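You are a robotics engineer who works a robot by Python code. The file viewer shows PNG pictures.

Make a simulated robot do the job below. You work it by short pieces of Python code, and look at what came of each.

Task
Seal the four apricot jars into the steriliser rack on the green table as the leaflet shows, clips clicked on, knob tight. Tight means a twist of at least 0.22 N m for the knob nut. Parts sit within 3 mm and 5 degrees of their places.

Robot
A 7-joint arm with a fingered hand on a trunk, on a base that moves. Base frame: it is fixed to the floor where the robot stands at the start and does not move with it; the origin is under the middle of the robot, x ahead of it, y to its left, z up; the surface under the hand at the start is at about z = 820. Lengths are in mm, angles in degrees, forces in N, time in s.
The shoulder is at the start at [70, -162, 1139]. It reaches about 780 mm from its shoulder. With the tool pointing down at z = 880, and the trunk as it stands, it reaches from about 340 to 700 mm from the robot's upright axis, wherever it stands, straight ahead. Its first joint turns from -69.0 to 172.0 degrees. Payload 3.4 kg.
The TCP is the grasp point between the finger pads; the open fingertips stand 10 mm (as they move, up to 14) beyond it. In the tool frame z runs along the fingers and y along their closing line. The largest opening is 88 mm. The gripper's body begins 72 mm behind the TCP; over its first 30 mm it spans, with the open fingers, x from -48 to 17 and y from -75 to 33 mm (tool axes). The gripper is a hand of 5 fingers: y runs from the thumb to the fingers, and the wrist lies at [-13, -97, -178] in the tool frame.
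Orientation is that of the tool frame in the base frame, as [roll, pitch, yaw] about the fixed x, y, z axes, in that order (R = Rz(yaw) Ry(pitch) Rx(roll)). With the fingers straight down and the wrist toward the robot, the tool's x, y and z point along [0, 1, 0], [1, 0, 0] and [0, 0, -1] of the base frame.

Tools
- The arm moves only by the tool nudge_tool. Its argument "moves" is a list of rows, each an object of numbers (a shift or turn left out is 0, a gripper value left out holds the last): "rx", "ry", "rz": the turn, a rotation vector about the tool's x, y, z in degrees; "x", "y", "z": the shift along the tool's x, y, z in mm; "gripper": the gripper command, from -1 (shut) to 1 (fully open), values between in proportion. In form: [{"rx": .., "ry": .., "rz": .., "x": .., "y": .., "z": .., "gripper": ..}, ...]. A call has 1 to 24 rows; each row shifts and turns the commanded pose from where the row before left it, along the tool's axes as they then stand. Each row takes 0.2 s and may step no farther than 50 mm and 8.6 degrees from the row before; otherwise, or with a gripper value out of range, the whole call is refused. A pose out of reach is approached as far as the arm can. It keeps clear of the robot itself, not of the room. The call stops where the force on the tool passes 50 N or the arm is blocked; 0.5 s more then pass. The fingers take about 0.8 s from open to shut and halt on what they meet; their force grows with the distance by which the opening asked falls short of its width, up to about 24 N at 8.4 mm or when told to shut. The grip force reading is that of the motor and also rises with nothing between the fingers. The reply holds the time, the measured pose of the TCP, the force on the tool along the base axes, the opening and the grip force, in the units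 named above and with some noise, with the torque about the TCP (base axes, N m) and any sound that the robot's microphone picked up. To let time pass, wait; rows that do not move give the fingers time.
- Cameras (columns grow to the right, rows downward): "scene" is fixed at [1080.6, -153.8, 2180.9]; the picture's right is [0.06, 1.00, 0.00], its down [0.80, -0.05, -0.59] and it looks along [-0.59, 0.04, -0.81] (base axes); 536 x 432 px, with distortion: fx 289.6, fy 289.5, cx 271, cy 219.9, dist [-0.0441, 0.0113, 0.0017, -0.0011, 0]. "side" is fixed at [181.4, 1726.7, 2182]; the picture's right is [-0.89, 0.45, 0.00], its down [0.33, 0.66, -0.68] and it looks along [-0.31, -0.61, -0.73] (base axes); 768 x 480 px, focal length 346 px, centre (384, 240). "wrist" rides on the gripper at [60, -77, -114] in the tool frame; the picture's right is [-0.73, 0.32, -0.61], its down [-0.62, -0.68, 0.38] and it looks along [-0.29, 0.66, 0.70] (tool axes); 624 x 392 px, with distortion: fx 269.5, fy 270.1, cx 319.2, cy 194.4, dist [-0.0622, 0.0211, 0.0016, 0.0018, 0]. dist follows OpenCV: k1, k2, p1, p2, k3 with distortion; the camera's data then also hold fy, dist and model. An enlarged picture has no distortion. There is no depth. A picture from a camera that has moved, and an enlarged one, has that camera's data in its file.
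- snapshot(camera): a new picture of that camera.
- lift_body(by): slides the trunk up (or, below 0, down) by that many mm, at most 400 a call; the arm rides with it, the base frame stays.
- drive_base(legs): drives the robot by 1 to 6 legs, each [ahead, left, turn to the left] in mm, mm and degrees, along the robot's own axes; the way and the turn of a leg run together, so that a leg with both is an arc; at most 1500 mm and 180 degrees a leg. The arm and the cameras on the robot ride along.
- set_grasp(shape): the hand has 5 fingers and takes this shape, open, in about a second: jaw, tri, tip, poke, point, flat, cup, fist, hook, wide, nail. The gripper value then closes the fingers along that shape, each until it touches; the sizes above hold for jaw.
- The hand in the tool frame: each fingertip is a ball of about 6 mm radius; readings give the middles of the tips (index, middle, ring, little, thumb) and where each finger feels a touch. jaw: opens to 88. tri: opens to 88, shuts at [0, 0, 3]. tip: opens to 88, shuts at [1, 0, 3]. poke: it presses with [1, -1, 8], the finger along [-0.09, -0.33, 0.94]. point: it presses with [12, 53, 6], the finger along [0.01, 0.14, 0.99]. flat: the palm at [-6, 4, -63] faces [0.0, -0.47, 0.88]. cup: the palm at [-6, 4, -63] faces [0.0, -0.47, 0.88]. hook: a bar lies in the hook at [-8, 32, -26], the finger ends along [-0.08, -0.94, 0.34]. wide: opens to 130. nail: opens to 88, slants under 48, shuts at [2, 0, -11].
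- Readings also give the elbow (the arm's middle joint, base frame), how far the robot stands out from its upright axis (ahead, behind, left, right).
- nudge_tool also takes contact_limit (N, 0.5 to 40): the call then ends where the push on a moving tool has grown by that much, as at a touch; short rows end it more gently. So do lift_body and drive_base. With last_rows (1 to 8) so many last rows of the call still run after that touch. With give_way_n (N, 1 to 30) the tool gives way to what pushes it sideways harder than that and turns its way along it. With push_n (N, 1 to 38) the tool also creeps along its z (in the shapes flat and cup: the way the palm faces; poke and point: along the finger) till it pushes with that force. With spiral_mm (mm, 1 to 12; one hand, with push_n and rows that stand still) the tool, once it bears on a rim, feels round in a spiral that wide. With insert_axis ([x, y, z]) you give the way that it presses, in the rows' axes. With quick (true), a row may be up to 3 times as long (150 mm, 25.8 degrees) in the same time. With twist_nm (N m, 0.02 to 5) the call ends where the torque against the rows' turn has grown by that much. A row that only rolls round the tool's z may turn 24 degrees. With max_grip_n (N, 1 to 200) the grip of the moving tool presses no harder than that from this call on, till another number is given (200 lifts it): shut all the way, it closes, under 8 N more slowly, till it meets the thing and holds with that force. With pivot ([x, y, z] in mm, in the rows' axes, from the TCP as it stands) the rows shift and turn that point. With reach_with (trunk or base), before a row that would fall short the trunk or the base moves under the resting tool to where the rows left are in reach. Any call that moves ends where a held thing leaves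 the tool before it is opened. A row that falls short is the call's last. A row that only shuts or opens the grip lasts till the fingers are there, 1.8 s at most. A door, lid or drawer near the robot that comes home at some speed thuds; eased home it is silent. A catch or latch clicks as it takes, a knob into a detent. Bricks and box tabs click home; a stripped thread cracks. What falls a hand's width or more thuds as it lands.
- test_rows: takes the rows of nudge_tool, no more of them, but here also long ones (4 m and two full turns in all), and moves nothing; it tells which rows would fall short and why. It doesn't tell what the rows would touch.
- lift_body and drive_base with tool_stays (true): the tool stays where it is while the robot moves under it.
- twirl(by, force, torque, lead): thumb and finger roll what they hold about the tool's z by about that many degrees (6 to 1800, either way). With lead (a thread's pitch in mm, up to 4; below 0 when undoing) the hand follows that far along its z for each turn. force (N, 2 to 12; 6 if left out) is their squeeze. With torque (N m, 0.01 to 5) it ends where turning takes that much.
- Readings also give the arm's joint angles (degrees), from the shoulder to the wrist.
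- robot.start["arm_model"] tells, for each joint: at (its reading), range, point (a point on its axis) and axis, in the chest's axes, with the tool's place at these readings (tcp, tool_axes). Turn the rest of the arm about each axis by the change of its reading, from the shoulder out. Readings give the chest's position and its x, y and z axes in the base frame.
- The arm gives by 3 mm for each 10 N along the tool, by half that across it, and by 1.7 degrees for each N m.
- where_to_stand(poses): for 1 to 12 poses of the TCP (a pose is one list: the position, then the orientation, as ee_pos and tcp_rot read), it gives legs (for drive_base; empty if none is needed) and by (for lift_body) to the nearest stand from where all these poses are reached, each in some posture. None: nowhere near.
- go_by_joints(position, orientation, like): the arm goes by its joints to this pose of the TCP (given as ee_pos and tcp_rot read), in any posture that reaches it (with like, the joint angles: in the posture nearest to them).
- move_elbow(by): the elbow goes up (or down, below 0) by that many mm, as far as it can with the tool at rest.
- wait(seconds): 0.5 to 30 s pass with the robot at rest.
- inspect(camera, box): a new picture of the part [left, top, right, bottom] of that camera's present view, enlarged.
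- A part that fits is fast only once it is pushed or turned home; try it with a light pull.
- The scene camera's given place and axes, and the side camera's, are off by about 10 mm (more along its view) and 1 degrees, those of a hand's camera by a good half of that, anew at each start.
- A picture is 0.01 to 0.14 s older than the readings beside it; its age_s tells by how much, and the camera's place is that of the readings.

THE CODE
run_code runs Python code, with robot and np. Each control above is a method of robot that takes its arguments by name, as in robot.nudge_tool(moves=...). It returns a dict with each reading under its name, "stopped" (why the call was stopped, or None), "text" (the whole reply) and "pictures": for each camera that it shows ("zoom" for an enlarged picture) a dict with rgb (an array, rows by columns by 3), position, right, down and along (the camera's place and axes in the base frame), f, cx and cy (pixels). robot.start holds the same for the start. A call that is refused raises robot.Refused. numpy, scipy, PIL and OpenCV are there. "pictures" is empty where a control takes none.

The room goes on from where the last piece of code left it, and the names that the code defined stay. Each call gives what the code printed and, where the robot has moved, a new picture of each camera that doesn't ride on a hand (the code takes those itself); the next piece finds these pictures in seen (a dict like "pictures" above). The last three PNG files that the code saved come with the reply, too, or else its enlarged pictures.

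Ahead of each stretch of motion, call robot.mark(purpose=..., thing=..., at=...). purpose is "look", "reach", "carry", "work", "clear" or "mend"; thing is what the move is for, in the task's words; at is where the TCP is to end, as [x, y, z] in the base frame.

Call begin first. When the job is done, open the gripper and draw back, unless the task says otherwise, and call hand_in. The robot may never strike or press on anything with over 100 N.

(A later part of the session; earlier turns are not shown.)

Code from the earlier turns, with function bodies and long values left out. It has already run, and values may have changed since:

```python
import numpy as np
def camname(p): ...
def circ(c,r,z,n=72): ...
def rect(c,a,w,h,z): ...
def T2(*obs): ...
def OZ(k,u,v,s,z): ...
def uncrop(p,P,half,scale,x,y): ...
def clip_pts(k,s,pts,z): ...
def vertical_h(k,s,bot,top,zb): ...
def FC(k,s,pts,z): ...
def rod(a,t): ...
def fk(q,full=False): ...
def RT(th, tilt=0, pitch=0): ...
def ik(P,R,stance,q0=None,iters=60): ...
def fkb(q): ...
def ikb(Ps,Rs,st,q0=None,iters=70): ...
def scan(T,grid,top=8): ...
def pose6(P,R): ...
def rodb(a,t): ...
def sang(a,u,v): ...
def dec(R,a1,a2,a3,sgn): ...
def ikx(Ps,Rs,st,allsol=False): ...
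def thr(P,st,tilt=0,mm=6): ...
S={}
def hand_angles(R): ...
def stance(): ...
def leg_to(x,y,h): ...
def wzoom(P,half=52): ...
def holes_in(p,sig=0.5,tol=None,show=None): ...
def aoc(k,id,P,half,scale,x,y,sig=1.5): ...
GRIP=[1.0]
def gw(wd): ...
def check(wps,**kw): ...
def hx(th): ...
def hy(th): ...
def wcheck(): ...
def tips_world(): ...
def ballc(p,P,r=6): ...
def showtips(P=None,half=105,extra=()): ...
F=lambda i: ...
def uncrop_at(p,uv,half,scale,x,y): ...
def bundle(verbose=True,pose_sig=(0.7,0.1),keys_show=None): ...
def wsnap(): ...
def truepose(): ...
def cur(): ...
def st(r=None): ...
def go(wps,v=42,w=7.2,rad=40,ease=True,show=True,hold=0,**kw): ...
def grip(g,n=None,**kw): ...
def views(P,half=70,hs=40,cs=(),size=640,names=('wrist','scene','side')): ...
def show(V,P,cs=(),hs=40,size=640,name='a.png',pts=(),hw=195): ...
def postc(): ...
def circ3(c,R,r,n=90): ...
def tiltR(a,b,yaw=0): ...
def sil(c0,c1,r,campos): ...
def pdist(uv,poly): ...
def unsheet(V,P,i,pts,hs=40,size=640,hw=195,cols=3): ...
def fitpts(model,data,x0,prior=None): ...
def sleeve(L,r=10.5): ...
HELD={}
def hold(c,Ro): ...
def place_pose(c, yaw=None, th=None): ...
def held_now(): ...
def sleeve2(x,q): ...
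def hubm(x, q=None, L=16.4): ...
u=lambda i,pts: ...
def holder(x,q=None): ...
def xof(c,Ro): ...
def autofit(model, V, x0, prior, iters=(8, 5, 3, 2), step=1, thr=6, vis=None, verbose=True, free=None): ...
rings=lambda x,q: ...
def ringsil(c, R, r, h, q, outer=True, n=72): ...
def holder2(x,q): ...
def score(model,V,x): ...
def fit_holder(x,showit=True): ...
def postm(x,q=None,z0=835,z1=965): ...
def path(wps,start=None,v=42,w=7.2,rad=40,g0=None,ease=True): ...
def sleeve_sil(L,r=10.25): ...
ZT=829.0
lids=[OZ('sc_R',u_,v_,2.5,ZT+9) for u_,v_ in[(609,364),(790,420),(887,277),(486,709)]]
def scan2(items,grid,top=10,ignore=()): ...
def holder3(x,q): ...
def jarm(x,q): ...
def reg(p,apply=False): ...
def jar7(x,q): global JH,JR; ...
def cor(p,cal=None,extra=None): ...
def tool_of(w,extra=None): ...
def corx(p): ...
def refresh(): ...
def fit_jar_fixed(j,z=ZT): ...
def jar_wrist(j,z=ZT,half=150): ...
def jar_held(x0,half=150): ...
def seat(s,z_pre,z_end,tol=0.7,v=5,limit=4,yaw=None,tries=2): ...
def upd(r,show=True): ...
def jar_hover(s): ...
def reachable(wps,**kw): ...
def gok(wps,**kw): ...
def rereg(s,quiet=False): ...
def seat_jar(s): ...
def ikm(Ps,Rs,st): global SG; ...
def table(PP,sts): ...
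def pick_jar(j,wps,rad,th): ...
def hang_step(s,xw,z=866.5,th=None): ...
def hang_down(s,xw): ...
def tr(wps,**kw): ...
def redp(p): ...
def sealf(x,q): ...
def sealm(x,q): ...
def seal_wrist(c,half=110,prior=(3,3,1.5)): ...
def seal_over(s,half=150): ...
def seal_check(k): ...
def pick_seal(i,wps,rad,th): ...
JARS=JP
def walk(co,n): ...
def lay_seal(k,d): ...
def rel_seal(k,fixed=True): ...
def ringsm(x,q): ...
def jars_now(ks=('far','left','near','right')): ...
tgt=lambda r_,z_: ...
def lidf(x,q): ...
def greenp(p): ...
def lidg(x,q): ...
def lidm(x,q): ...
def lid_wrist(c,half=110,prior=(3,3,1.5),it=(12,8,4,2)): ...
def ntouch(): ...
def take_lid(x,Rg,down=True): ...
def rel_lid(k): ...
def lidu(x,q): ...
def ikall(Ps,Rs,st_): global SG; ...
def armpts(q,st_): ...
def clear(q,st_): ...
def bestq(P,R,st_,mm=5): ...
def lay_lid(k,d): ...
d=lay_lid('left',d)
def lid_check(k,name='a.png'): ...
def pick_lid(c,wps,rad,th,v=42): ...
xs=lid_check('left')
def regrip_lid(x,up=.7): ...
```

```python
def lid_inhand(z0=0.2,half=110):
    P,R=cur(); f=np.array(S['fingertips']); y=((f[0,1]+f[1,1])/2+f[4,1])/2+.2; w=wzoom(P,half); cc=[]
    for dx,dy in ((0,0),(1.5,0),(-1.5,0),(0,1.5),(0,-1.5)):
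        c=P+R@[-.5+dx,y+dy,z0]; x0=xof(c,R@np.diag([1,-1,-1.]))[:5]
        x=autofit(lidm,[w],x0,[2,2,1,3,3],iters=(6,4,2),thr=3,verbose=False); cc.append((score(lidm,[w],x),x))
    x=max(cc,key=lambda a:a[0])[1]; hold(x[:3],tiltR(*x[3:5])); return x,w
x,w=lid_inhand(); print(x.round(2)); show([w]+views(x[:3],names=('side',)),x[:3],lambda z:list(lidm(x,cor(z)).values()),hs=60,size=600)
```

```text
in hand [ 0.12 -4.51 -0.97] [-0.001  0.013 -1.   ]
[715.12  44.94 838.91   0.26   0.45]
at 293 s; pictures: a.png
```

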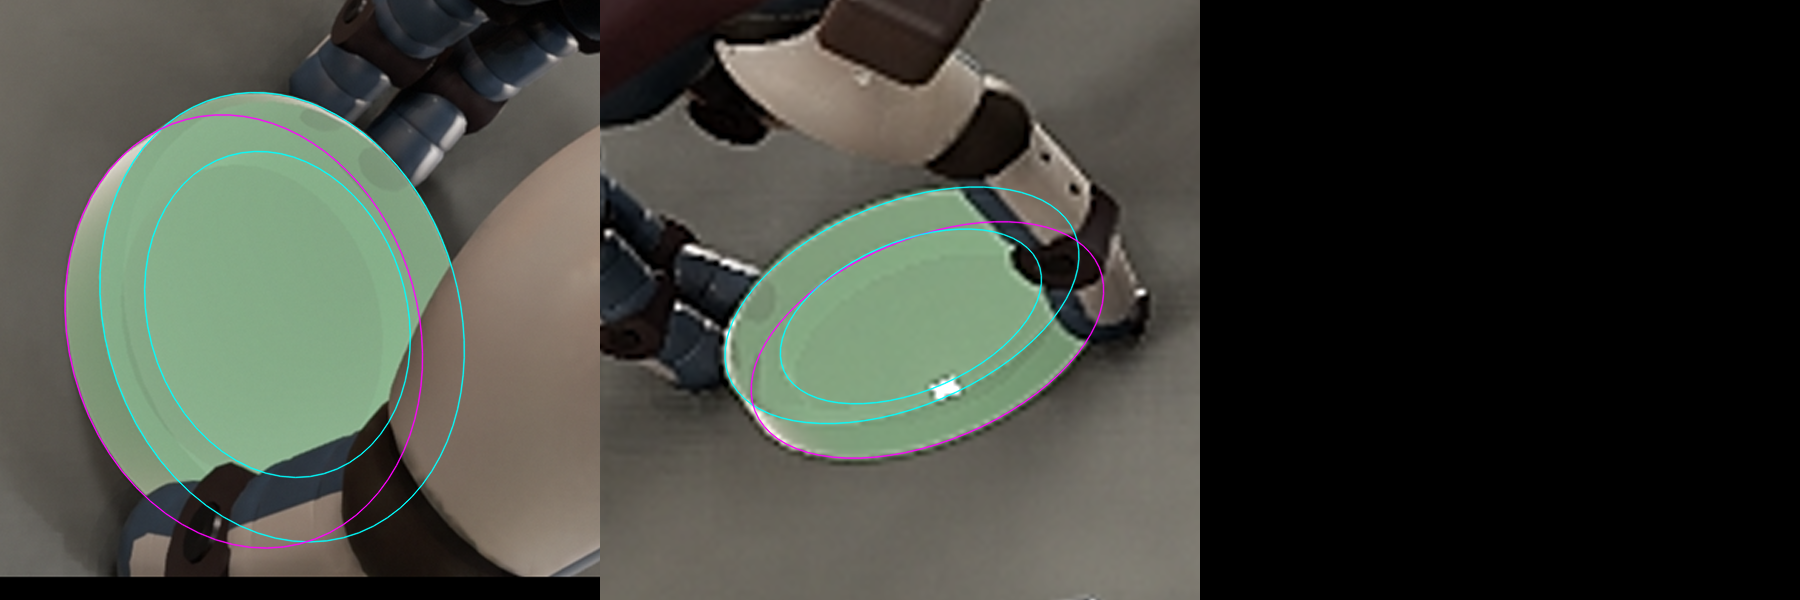

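```python
P,R=cur(); s=JARS['right']; robot.mark(purpose='carry',thing='green lid',at=[524,-398,935])
gok([(P+[0,0,28],R),(np.r_[680,-150,935],RT(-28)),(np.r_[600,-400,963],RT(-34)),place_pose([*s,962],th=-32),place_pose([*s,946],th=-32)],v=33,rad=[15,60,40,12])
d=rel_lid('right')
```

```text
reach: 22 rows, min margin 12.0 | every row is in reach
P [ 525.4 -399.6  943.6] (ee [ 1.6 -0.7  0.3] ) ang [-32.    0.1  -0.8] F [0.0, 0.9, -0.6] w 52.4 gf 7.2 q [ 105  126 -109  112 -125   57 -138] | touch: [[5.8, 24.2, 3.2], [-7.1, 24.0, 2.7], -, -, [-0.7, -33.0, 2.4]]
   off target [ 0.4 -1.4 -1.5] [ 0.1 -0.1  0. ] stopped: None
autofit [ 521.3  -397.23  944.39    1.95   -2.04] n [97] inl 0.83
in hand [-0.14 -4.69 -0.9 ] [-0.047  0.002 -0.999]
wrist: jar [ 522.5 -401.8  817.1] lid-jar [ -1.23   4.6  127.28]
fixed: lid-jar [  0.22   7.07 128.49]
at 298 s; pictures: scene, side, b.png
```

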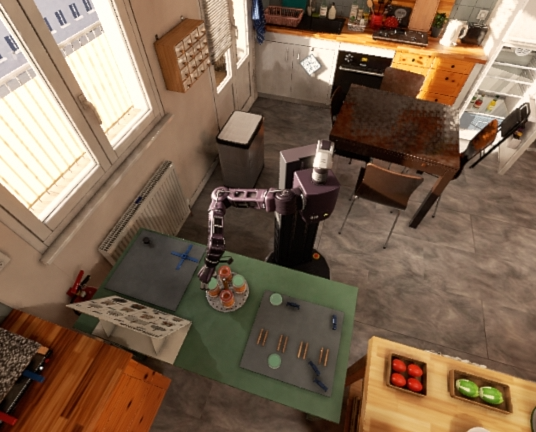

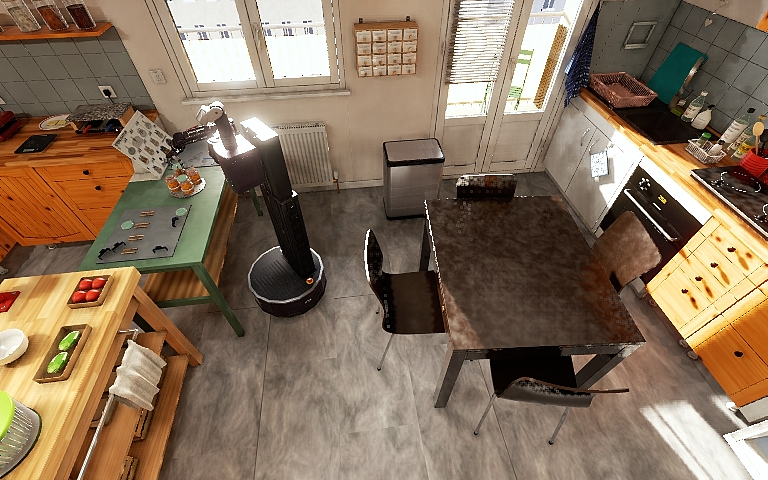

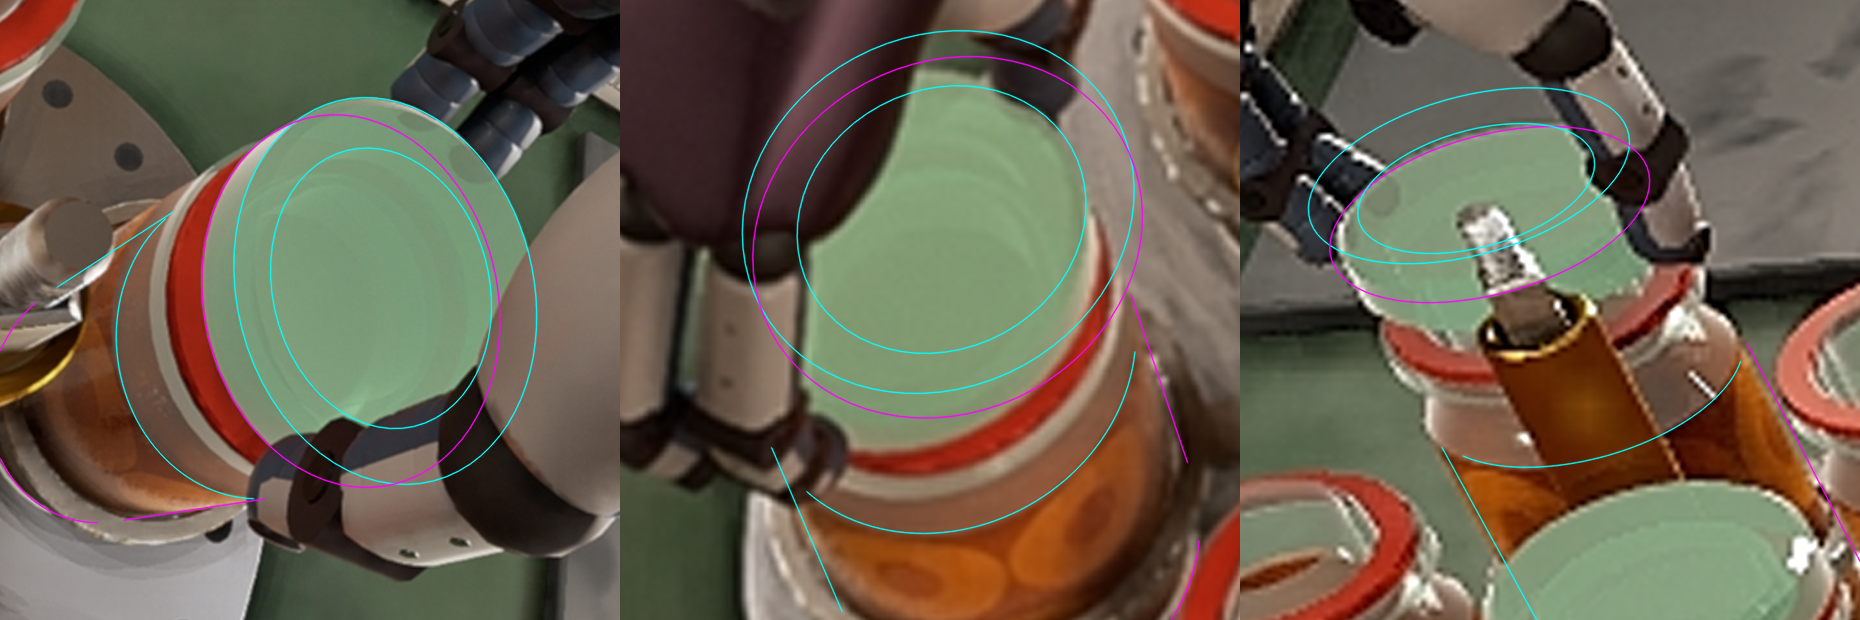

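```python
def jar2(x,q):
    d=jarm([x[0],x[1],ZT],q); return {k:d[k] for k in('s0','s1','lab1')}
def rel_lid(k):
    s=JARS[k]; rereg(s); w=wzoom(np.r_[s,910],150); c,Ro=held_now()
    x=autofit(lidm,[w],xof(c,Ro)[:5],[1.5,1.5,1,3,3],iters=(6,4,2),thr=3); hold(x[:3],tiltR(*x[3:5]))
    V=[w]+views(np.r_[s,920],names=('scene','side')); cc=[]
    for o in ((0,0),(1.5,0),(-1.5,0),(0,1.5),(0,-1.5)):
        xj=autofit(jar2,[w],s+o,[2,2],iters=(6,4,2),verbose=False); cc.append((score(jar2,[w],xj),xj))
    xj=np.r_[max(cc,key=lambda a:a[0])[1],ZT]; d=x[:3]-xj; print('wrist: jar',(xj[:2]-s).round(1),'lid-jar',d.round(2))
    xs=autofit(lidm,V[1:],x,[2,2,2,1,1],iters=(8,4,2),thr=3,verbose=False); df=xs[:3]-np.r_[s,ZT]; print('fixed: lid-jar',df.round(2))
    show(V,np.r_[s,920],lambda z:list(lidm(x if camname(z)=='wrist' else xs,cor(z)).values())+list(jar2(xj if camname(z)=='wrist' else s,cor(z)).values()),hs=60,size=620,hw=170,name='b.png')
    return np.r_[.6*d[:2]+.4*df[:2],(df[2]+d[2])/2]
d=rel_lid('right')
```

```text
holes 7 median offset px [ 0.2 -0.5] f 364.1
  reg [-0.23 -1.22 -0.15 -0.01  0.   -0.03] rms 0.64
autofit [ 521.11 -397.31  943.99    1.86   -2.06] n [105] inl 0.85
in hand [-0.2  -4.61 -0.77] [-0.046  0.001 -0.999]
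wrist: jar [ 0.9 -0.6] lid-jar [ -1.05  -1.1  114.99]
fixed: lid-jar [ -0.06  -1.55 115.32]
at 298 s; pictures: b.png
```

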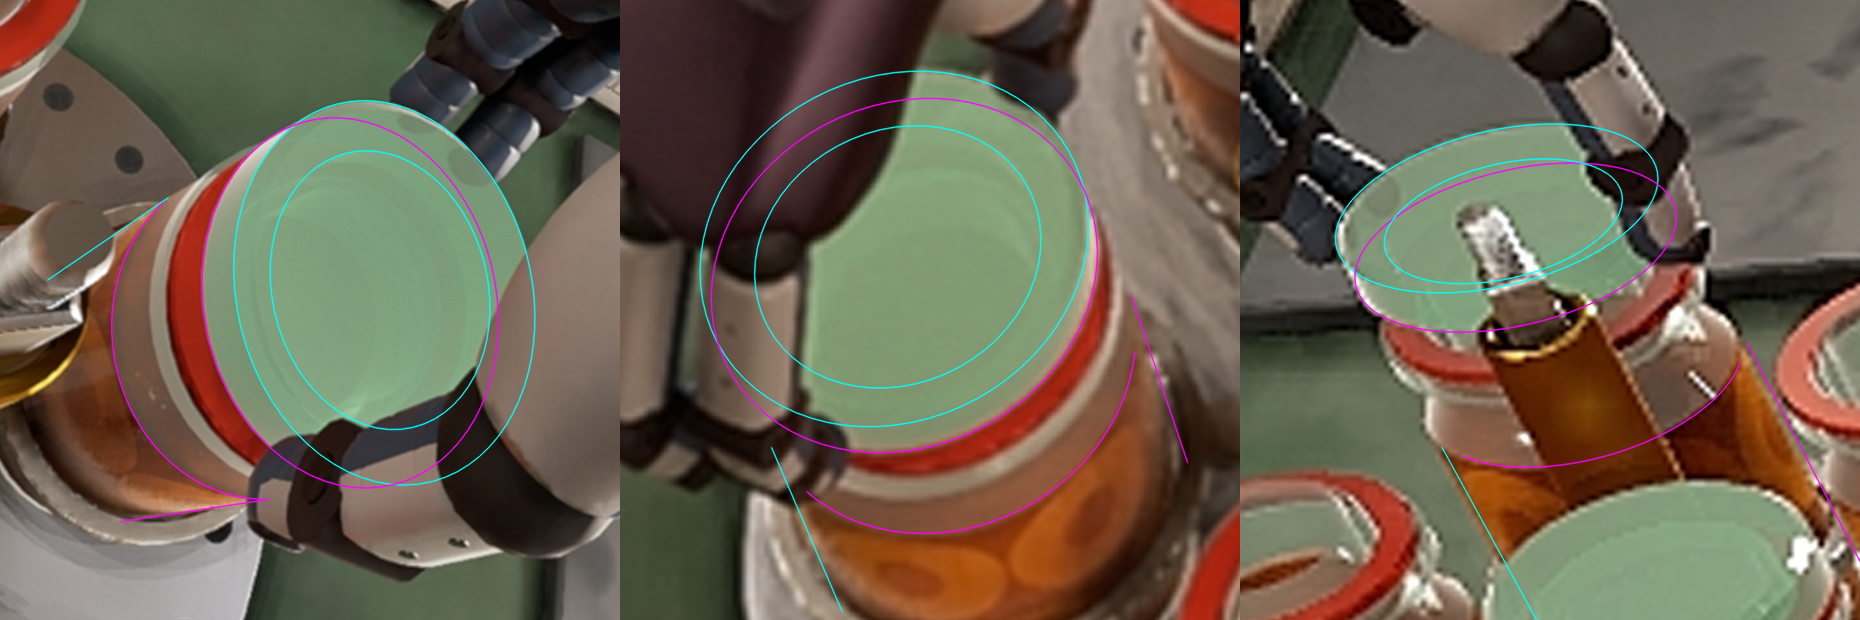

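```python
def lay_lid(k,d):
    c,Ro=held_now()
    if np.linalg.norm(d[:2])>.7 or Ro[2,2]<.9995:
        go([place_pose(c+np.r_[-.8*d[:2],min(-1,112.8-d[2])])],v=3,w=2,hold=1,show=False); d=rel_lid(k)
    P,R=cur(); e=np.r_[-.7*d[:2],0]; go([(P+e+[0,0,-1],R),(P+e+[0,0,103-d[2]],R)],v=3,rad=.5,contact_limit=3)
    return rel_lid(k)
d=lay_lid('right',d)
```

```text
holes 7 median offset px [-0.1 -1.4] f 364.1
  reg [-0.87 -0.52 -0.04 -0.01  0.01 -0.05] rms 0.89
autofit [ 520.63 -396.56  942.28    0.11    0.02] n [96] inl 0.81
in hand [-0.21 -4.61 -0.76] [-0.046 -0.    -0.999]
wrist: jar [ 0.9 -0.5] lid-jar [ -1.52  -0.44 113.28]
fixed: lid-jar [ -0.34  -0.63 113.29]
P [ 525.9 -397.6  934.3] (ee [1.2 0.4 0.5] ) ang [-32.1  -2.6   0.1] F [-0.4, 0.1, -1.1] w 51.4 gf 7.4 q [ 106  125 -112  112 -128   59 -136] | touch: [[6.2, 24.0, 2.5], [-6.8, 24.1, 2.5], -, -, [-0.2, -33.4, 2.7]] | stopped in row 5: the force on the tool changed by as much as was asked; the commanded pose now lies on the row's line, as far along as the tool got
   off target [0.5 0.9 3.1] [-0.   0.1 -0. ] stopped: stopped in row 5: the force on the tool changed by as much as was asked; the commanded pose now lies on the row's line, as far along as the tool got
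holes 6 median offset px [-1.2  0.1] f 364.1
  reg [-0.37 -0.71  0.56 -0.01  0.01 -0.  ] rms 0.22
autofit [ 522.14 -395.95  935.63   -0.28   -0.65] n [103] inl 0.87
in hand [-0.26 -4.43 -1.09] [-0.047 -0.014 -0.999]
wrist: jar [ 1.1 -0.2] lid-jar [ -0.16  -0.12 106.63]
fixed: lid-jar [  0.99  -0.32 106.85]
at 301 s; pictures: scene, side, b.png
```

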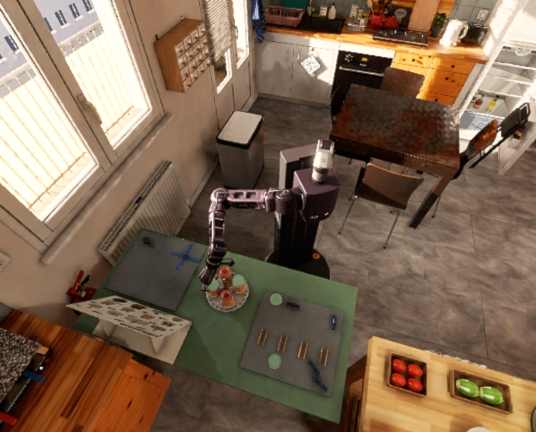

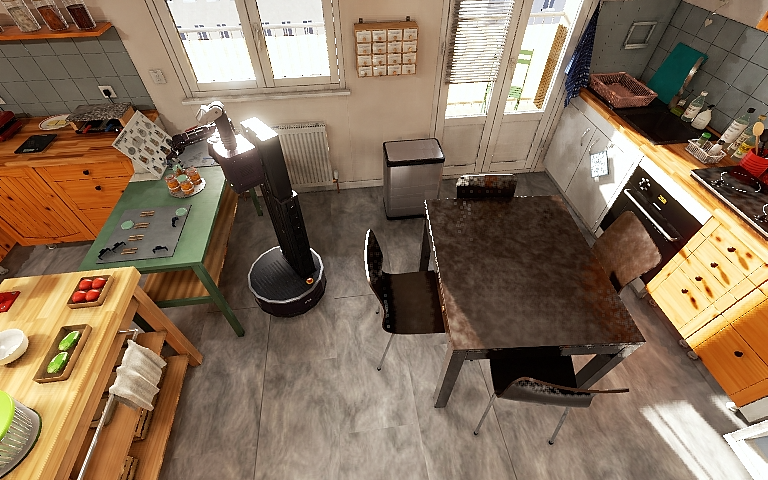

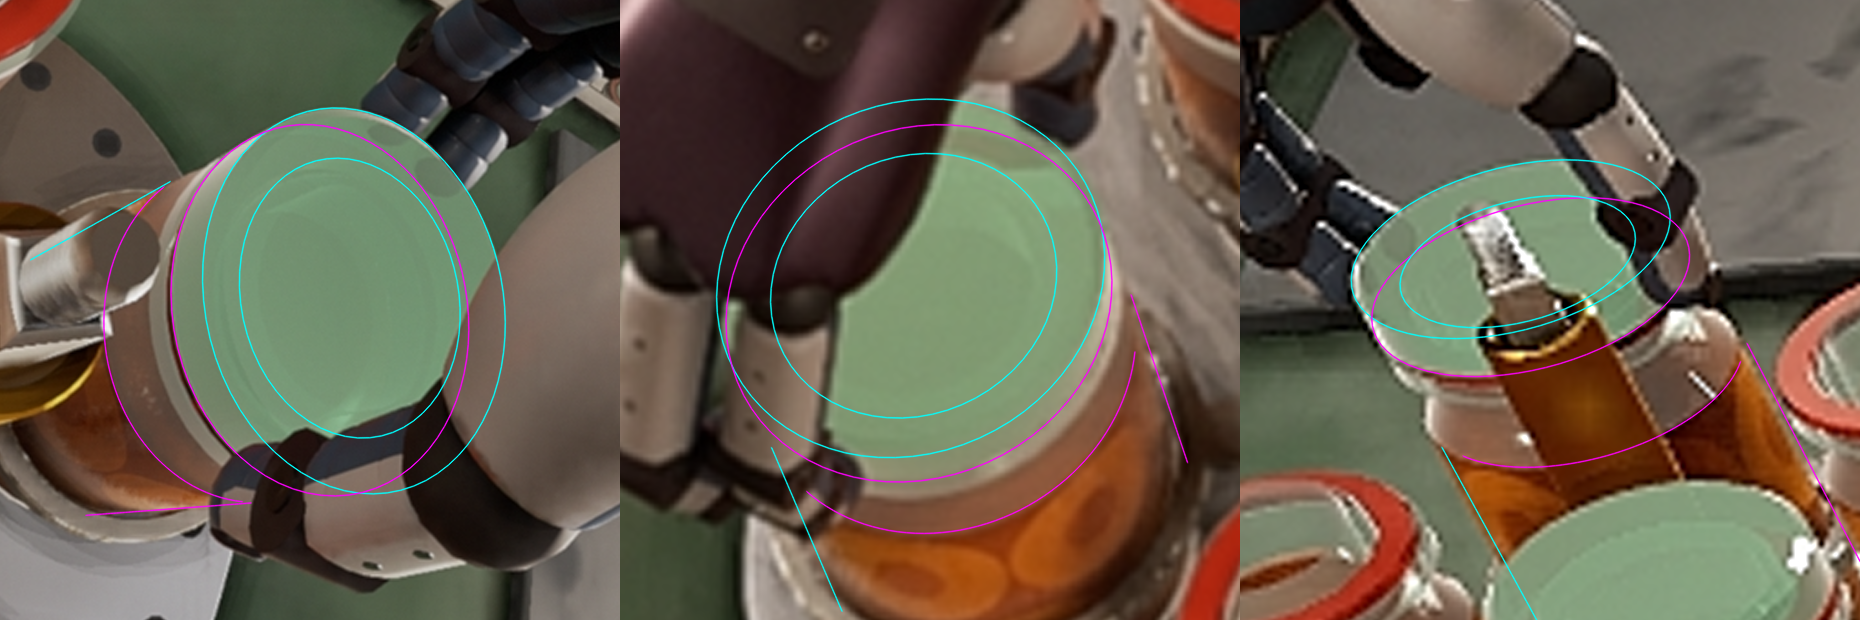

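```python
def pick_lid(c,wps,rad,th,v=42):
    c=np.array(c); Rg=RT(th); G=np.r_[c[:2],839.2]
    robot.mark(purpose='reach',thing='green lid',at=G.round(0).tolist())
    gok(wps+[(G+[0,0,36],Rg,gw(67)),(G+[0,0,15],Rg)],rad=rad+[12],v=v)
    x,w=lid_wrist(c); G=np.r_[x[:2],x[2]+1.5]
    go([(G+[0,0,7],Rg),(G+[0,0,2],Rg),(G+[0,0,-5],Rg)],v=3,rad=2,contact_limit=1.6,show=False)
    x,w=lid_wrist(x,it=(8,4,2)); t=cur()[1].T@(x-cur()[0]); ok=abs(t[0])<2.6 and abs(t[1])<3.5 and -1.2<t[2]<1.0
    if ok:
        upd(robot.nudge_tool(moves=([{'z':-.7}] if ntouch() else [])+[{'gripper':-1.0}],max_grip_n=7)); GRIP[0]=-1; x,w=lid_inhand()
    V=[w]+views(G,names=('scene','side')); show(V,x[:3],lambda z:list(lidm(x,cor(z)).values()),hs=60,size=500,name='c.png')
    return ok and S['grasp_force']>5 and 48<S['gripper_width']<57 and ntouch()>=3 and HELD['c'][2]<1.0
robot.mark(purpose='clear',thing='green lid',at=[525,-398,965]); grip(gw(70),200); xs=lid_check('right')
if xs[2]-ZT<107.8:
    P,R=cur(); print(pick_lid(lids[3],[(P+[0,0,30],R),(np.r_[610,-400,965],RT(-32)),(np.r_[815,-150,895],RT(-25))],[12,50,30],-22))
```

```text
P [ 526.9 -397.7  933.4] (ee [ 1.2 -0.1  0.3] ) ang [-32.   -2.5   0.2] F [0.4, -0.3, 0.4] w 69.6 gf 0.0 q [ 106  125 -112  112 -129   59 -136] | mean force: [-0.14, 0.06, 0.15]
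   tips [[8.7, 40.1, 2.9], [-7.4, 39.9, 3.4], [1.2, -42.2, 3.4]]
autofit [ 521.99 -394.92  935.94   -1.11    0.77] n [139, 144] inl 0.58
  vs jar [  0.78   0.73 106.94]
autofit [ 522.86 -395.45  934.99    0.16   -0.19] n [106] inl 0.88
  reach: 16 rows, min margin 24.0 | every row is in reach
P [ 845.4 -116.4  855. ] (ee [ 1.8  0.8 -0.5] ) ang [-22.2   0.1  -0. ] F [0.4, 0.2, -0.2] w 67.2 gf 0.1 q [  85   44 -120   59 -118   42 -103] | 
   off target [0.2 0.5 0.8] [ 0.1 -0.1 -0.2] stopped: None
autofit [ 845.43 -116.92  837.85] n [163] inl 0.95
   in tool [-0.5  0.3 17.2]
P [ 844.5 -117.1  843.4] (ee [ 1.5 -0.2  0.6] ) ang [-21.6  -0.3   0.1] F [0.2, 0.0, 0.1] w 66.6 gf 0.0 q [  83   43 -119   57 -118   41 -104] | stopped in row 7: the force on the tool changed by as much as was asked; the commanded pose now lies on the row's line, as far along as the tool got
   off target [-0.9 -0.2  9.1] [-0.3  0.2  0.4] stopped: stopped in row 7: the force on the tool changed by as much as was asked; the commanded pose now lies on the row's line, as far along as the tool got
autofit [ 845.23 -116.5   838.11] n [159] inl 0.93
   in tool [0.9 0.4 5.3]
False
at 309 s; pictures: scene, side, a.png, c.png
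```

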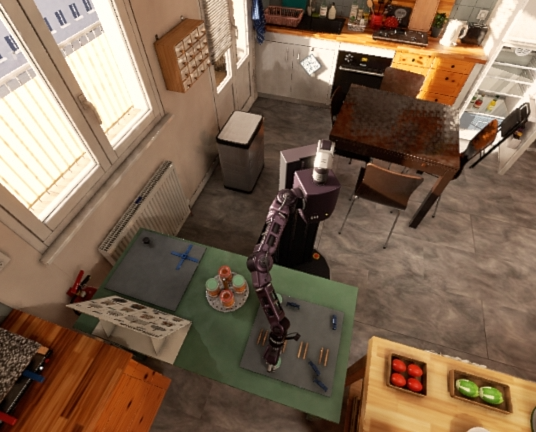

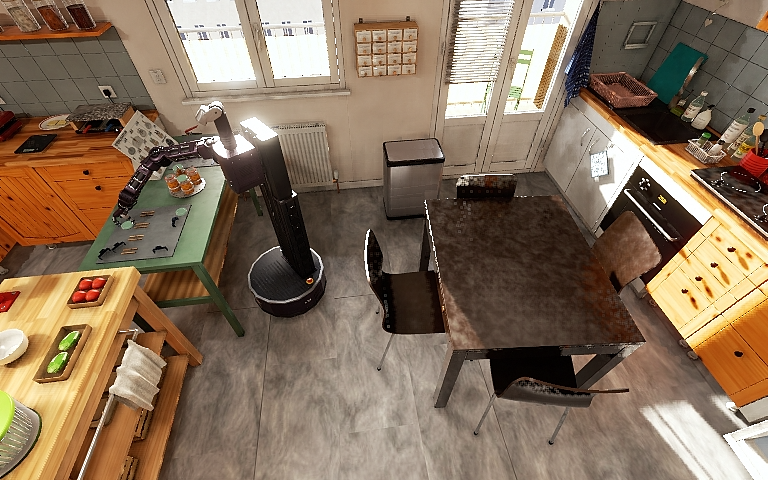

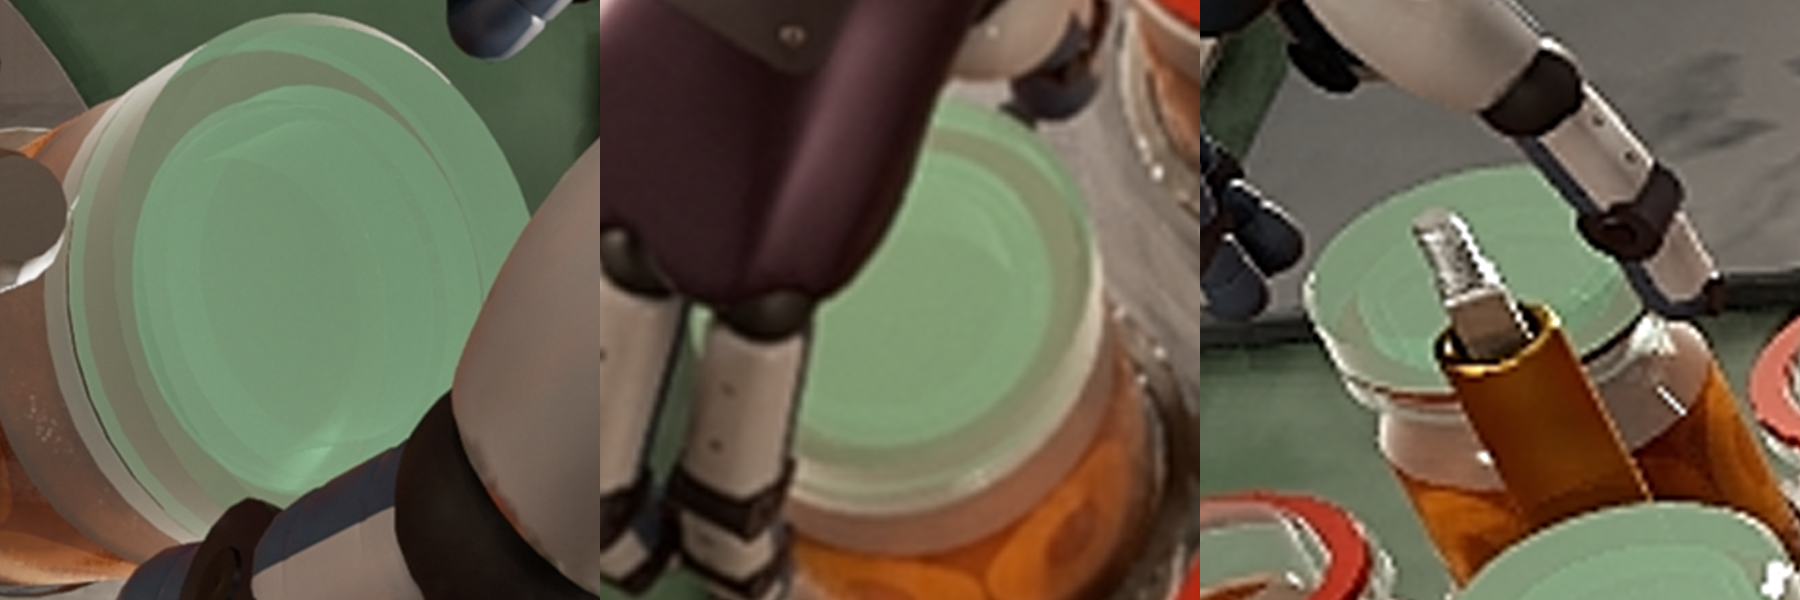

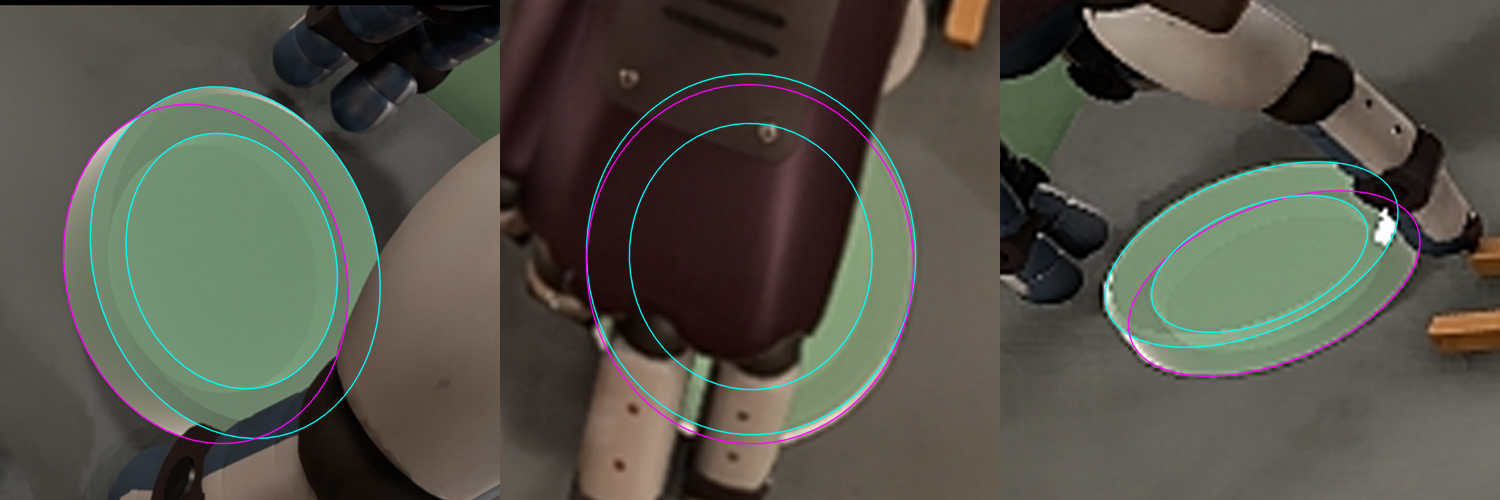

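```python
x=np.array([845.3,-116.7,838.]); P,R=cur(); Rg=RT(-3); G=np.r_[x[:2],x[2]+1.5]
gok([(P+[0,0,3.5],RT(-19)),(G+[0,0,7],Rg)],v=6,w=6,rad=1,show=False)
go([(G+[0,0,2],Rg),(G+[0,0,-5],Rg)],v=3,rad=2,contact_limit=1.8,show=False)
x,w=lid_wrist(x,it=(8,4,2)); t=cur()[1].T@(x-cur()[0]); ok=abs(t[0])<2.6 and abs(t[1])<3.5 and -1.2<t[2]<1.0
if ok:
    upd(robot.nudge_tool(moves=([{'z':-.7}] if ntouch() else [])+[{'gripper':-1.0}],max_grip_n=7)); GRIP[0]=-1; x,w=lid_inhand()
V=[w]+views(G,names=('scene','side')); show(V,x[:3],lambda z:list(lidm(x,cor(z)).values()),hs=60,size=560,name='c.png')
```

```text
reach: 5 rows, min margin 22.0 | every row is in reach
P [ 844.1 -116.4  837.4] (ee [1.7 0.6 0.2] ) ang [-3.4  0.  -0.1] F [0.1, -0.6, 0.2] w 66.5 gf 0.0 q [  82   46 -118   56 -108   28 -129] | touch: [-, [-11.2, 41.5, 9.8], -, -, -] | stopped in row 6: the force on the tool changed by as much as was asked; the commanded pose now lies on the row's line, as far along as the tool got
   off target [-1.2  0.3  2.9] [ 0.  -0.1 -0.4] stopped: stopped in row 6: the force on the tool changed by as much as was asked; the commanded pose now lies on the row's line, as far along as the tool got
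autofit [ 844.69 -116.67  838.13] n [145] inl 0.95
   in tool [-0.2  0.6 -0.7]
P [ 842.9 -117.   839. ] (ee [2.1 0.5 1.2] ) ang [-3.4  0.1 -0.1] F [0.2, -0.1, 0.6] w 53.2 gf 7.5 q [  82   47 -118   57 -108   28 -129] | touch: [[7.2, 28.2, 2.4], [-7.1, 28.5, 3.8], -, -, [1.2, -29.3, 3.4]]
in hand [ 0.05 -0.92  0.4 ] [ 0.001  0.    -1.   ]
at 313 s; pictures: scene, side, c.png
```

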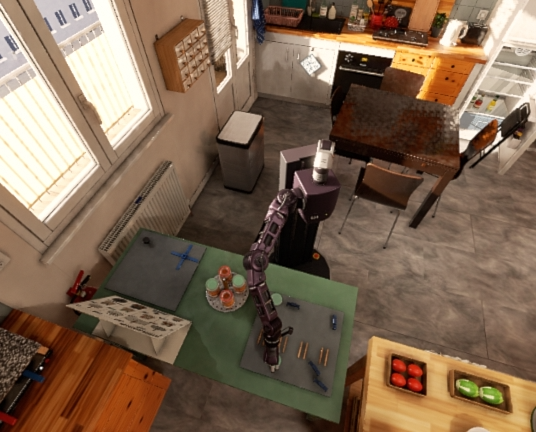

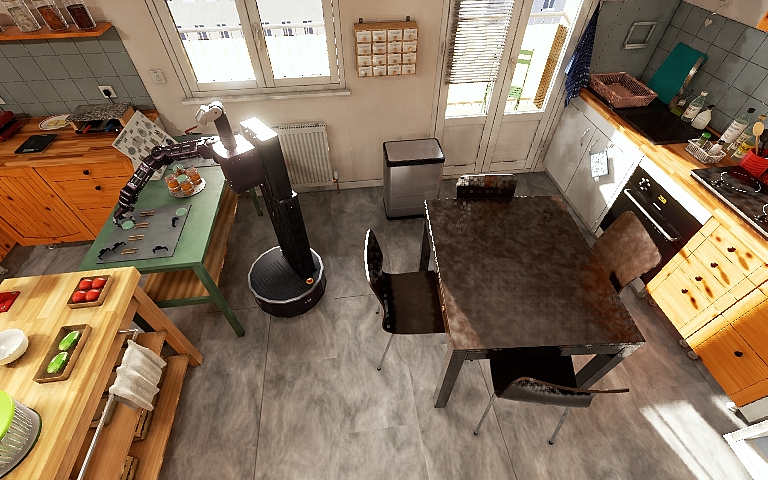

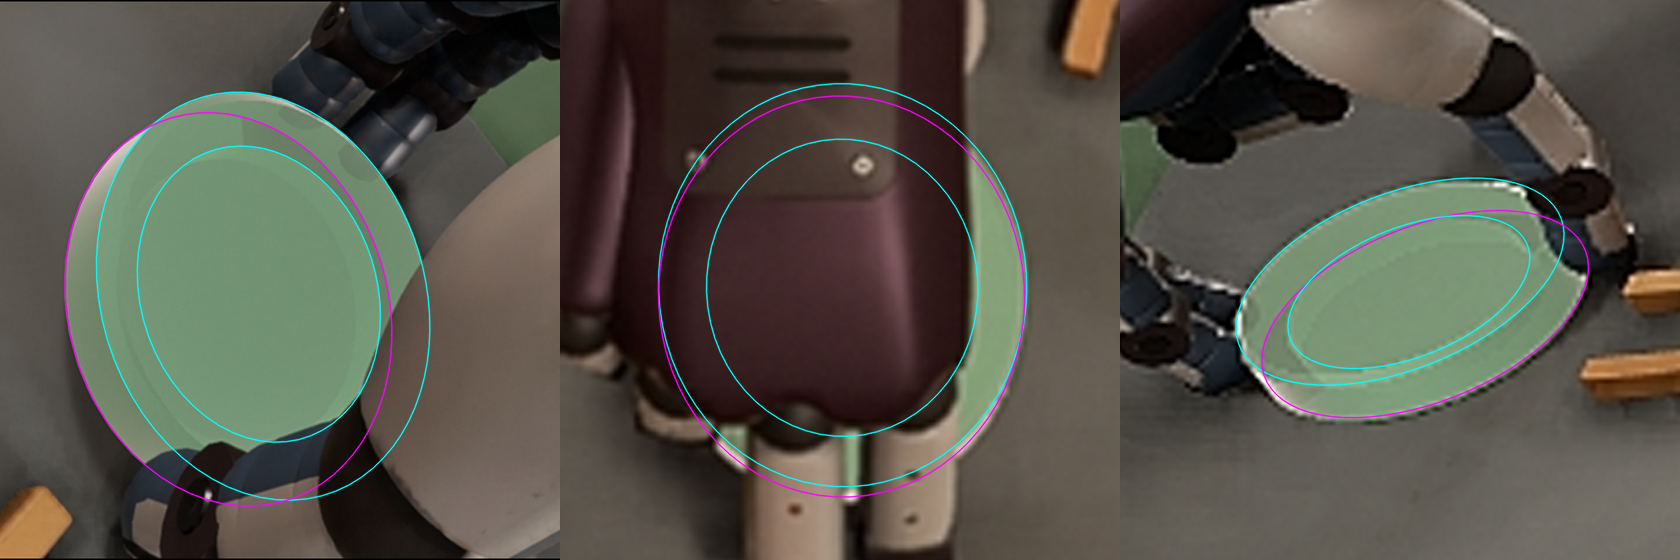

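```python
P,R=cur(); s=JARS['far']; robot.mark(purpose='carry',thing='green lid',at=[577,-326,935])
gok([(P+[0,0,28],R),(np.r_[680,-250,952],RT(-32)),place_pose([*s,962],th=-45),place_pose([*s,946],th=-45)],v=32,rad=[15,60,12])
d=rel_lid('far')
```

```text
reach: 16 rows, min margin 15.0 | every row is in reach
P [ 579.3 -327.1  946.7] (ee [ 1.9  0.6 -0. ] ) ang [-44.7   0.1  -0.2] F [0.9, 0.8, -1.2] w 53.0 gf 7.0 q [  95  109 -108  119 -135   70  -99] | touch: [[6.1, 27.1, 3.5], [-6.9, 28.0, 4.5], -, -, [0.6, -28.8, 3.2]]
   off target [ 2.  -0.   0.3] [-0.1 -0.1  0.3] stopped: None
holes 5 median offset px [-0.9 -1.4] f 362.9
  reg [-0.34 -0.19 -0.5  -0.    0.01  0.04] rms 0.87
autofit [ 578.02 -326.5   945.83    0.16   -0.37] n [100] inl 0.88
in hand [ 0.34 -1.11  0.61] [-0.005  0.    -1.   ]
wrist: jar [-0.1 -0.2] lid-jar [  1.38   0.12 116.83]
fixed: lid-jar [  1.2    0.02 117.  ]
at 317 s; pictures: scene, side, b.png
```

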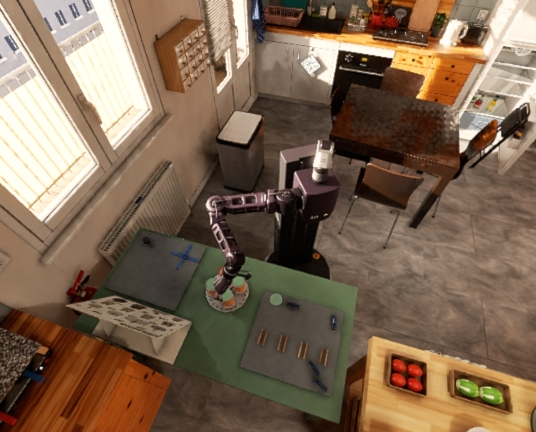

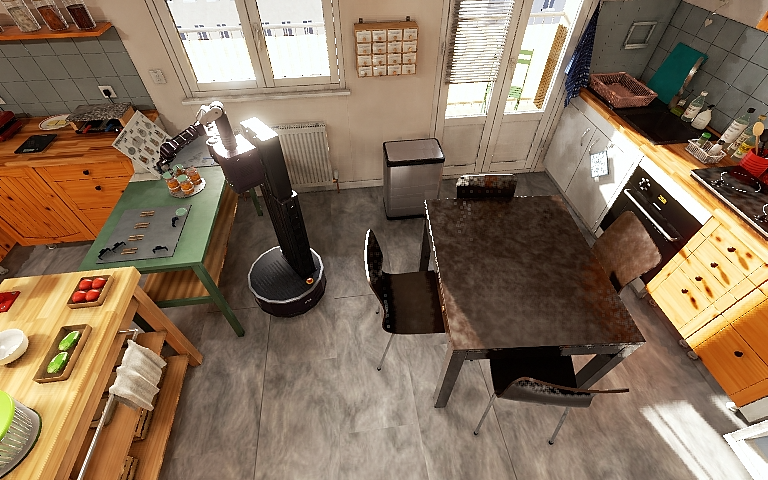

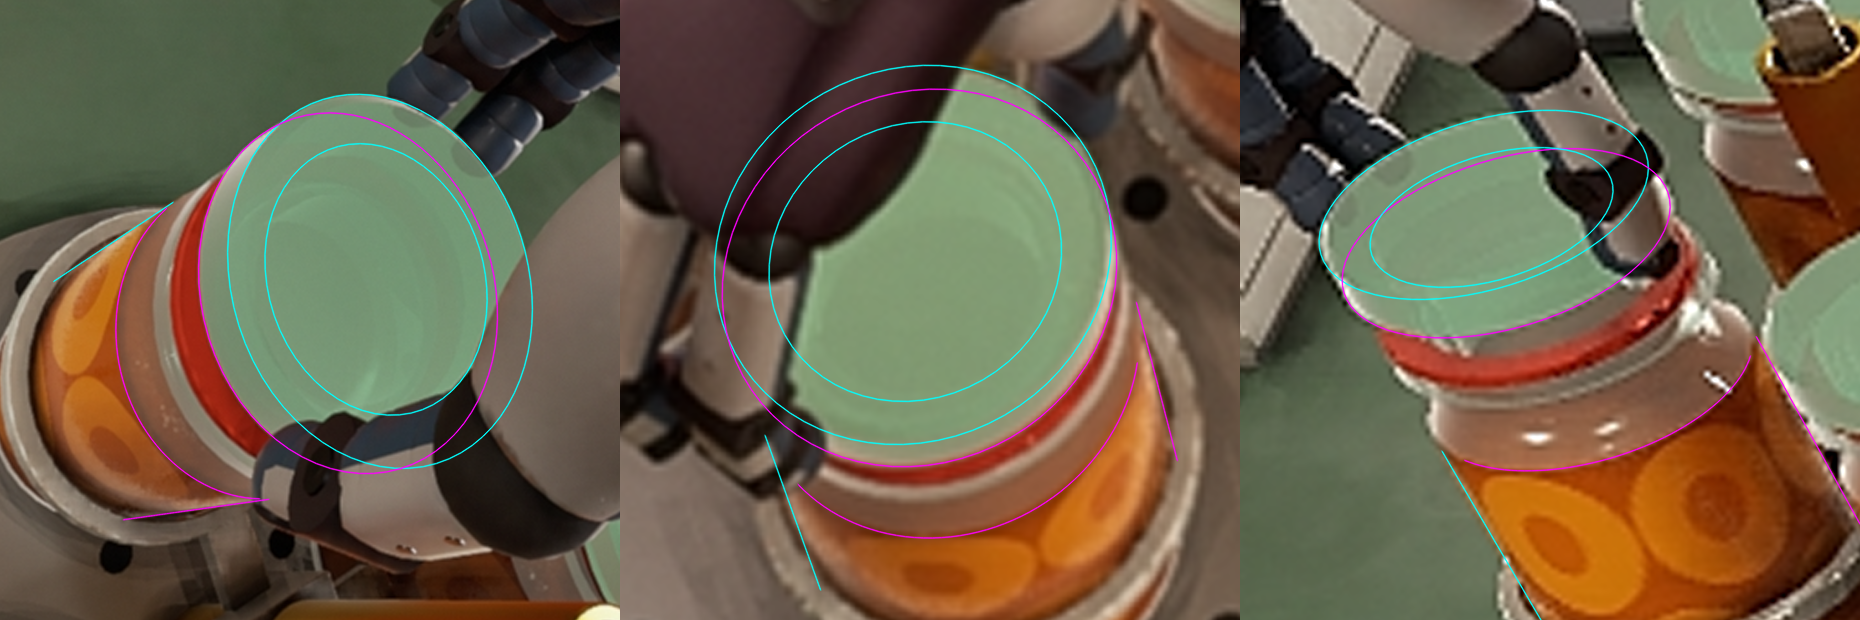

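```python
d=lay_lid('far',d)
if d[2]<107.6:
    robot.mark(purpose='clear',thing='green lid',at=[577,-326,965]); grip(gw(70),200); xs=lid_check('far')
```

```text
holes 5 median offset px [-0.9 -1.1] f 362.8
  reg [-0.69 -1.51  0.4  -0.01  0.01  0.03] rms 0.78
autofit [ 577.18 -326.81  940.5     0.28    0.09] n [105] inl 0.85
in hand [ 0.32 -1.06  0.76] [-0.005 -0.001 -1.   ]
wrist: jar [-0.1 -0.2] lid-jar [  0.54  -0.17 111.5 ]
fixed: lid-jar [  0.51  -0.12 112.32]
P [ 578.4 -327.6  936.6] (ee [ 1.  -0.5 -0.4] ) ang [-44.6  -0.2   0.3] F [0.2, -0.5, 1.2] w 53.0 gf 7.3 q [  94  109 -109  118 -136   69  -98] | touch: [[7.2, 28.5, 3.3], [-6.7, 28.9, 3.6], -, -, [0.7, -29.3, 3.6]] | stopped in row 5: the force on the tool changed by as much as was asked; the commanded pose now lies on the row's line, as far along as the tool got
   off target [1.  0.1 4.3] [-0.   0.1  0. ] stopped: stopped in row 5: the force on the tool changed by as much as was asked; the commanded pose now lies on the row's line, as far along as the tool got
holes 5 median offset px [-0.7 -0.9] f 362.7
  reg [-0.94 -1.24 -0.93 -0.01  0.01  0.02] rms 0.65
autofit [ 577.43 -327.13  935.68   -0.19   -0.1 ] n [113] inl 0.85
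in hand [ 0.18 -0.86  0.68] [-0.002 -0.009 -1.   ]
wrist: jar [ 0.1 -0.3] lid-jar [  0.61  -0.4  106.68]
fixed: lid-jar [  0.45   0.1  107.15]
P [ 578.8 -327.1  936.4] (ee [ 1.3  0.  -0.1] ) ang [-44.6  -0.2   0.4] F [0.3, 0.1, 0.6] w 72.0 gf 0.0 q [  94  109 -109  118 -136   69  -98] | mean force: [0.09, -0.09, 0.61]
   tips [[7.9, 40.9, 3.9], [-7.3, 40.7, 3.1], [-1.0, -42.8, 2.5]]
autofit [ 577.08 -326.62  936.08   -0.69   -0.02] n [140, 149] inl 0.6
  vs jar [  0.39  -0.21 107.08]
autofit [ 578.17 -326.69  935.73   -0.33   -0.78] n [112] inl 0.85
at 321 s; pictures: scene, side, b.png, a.png
```

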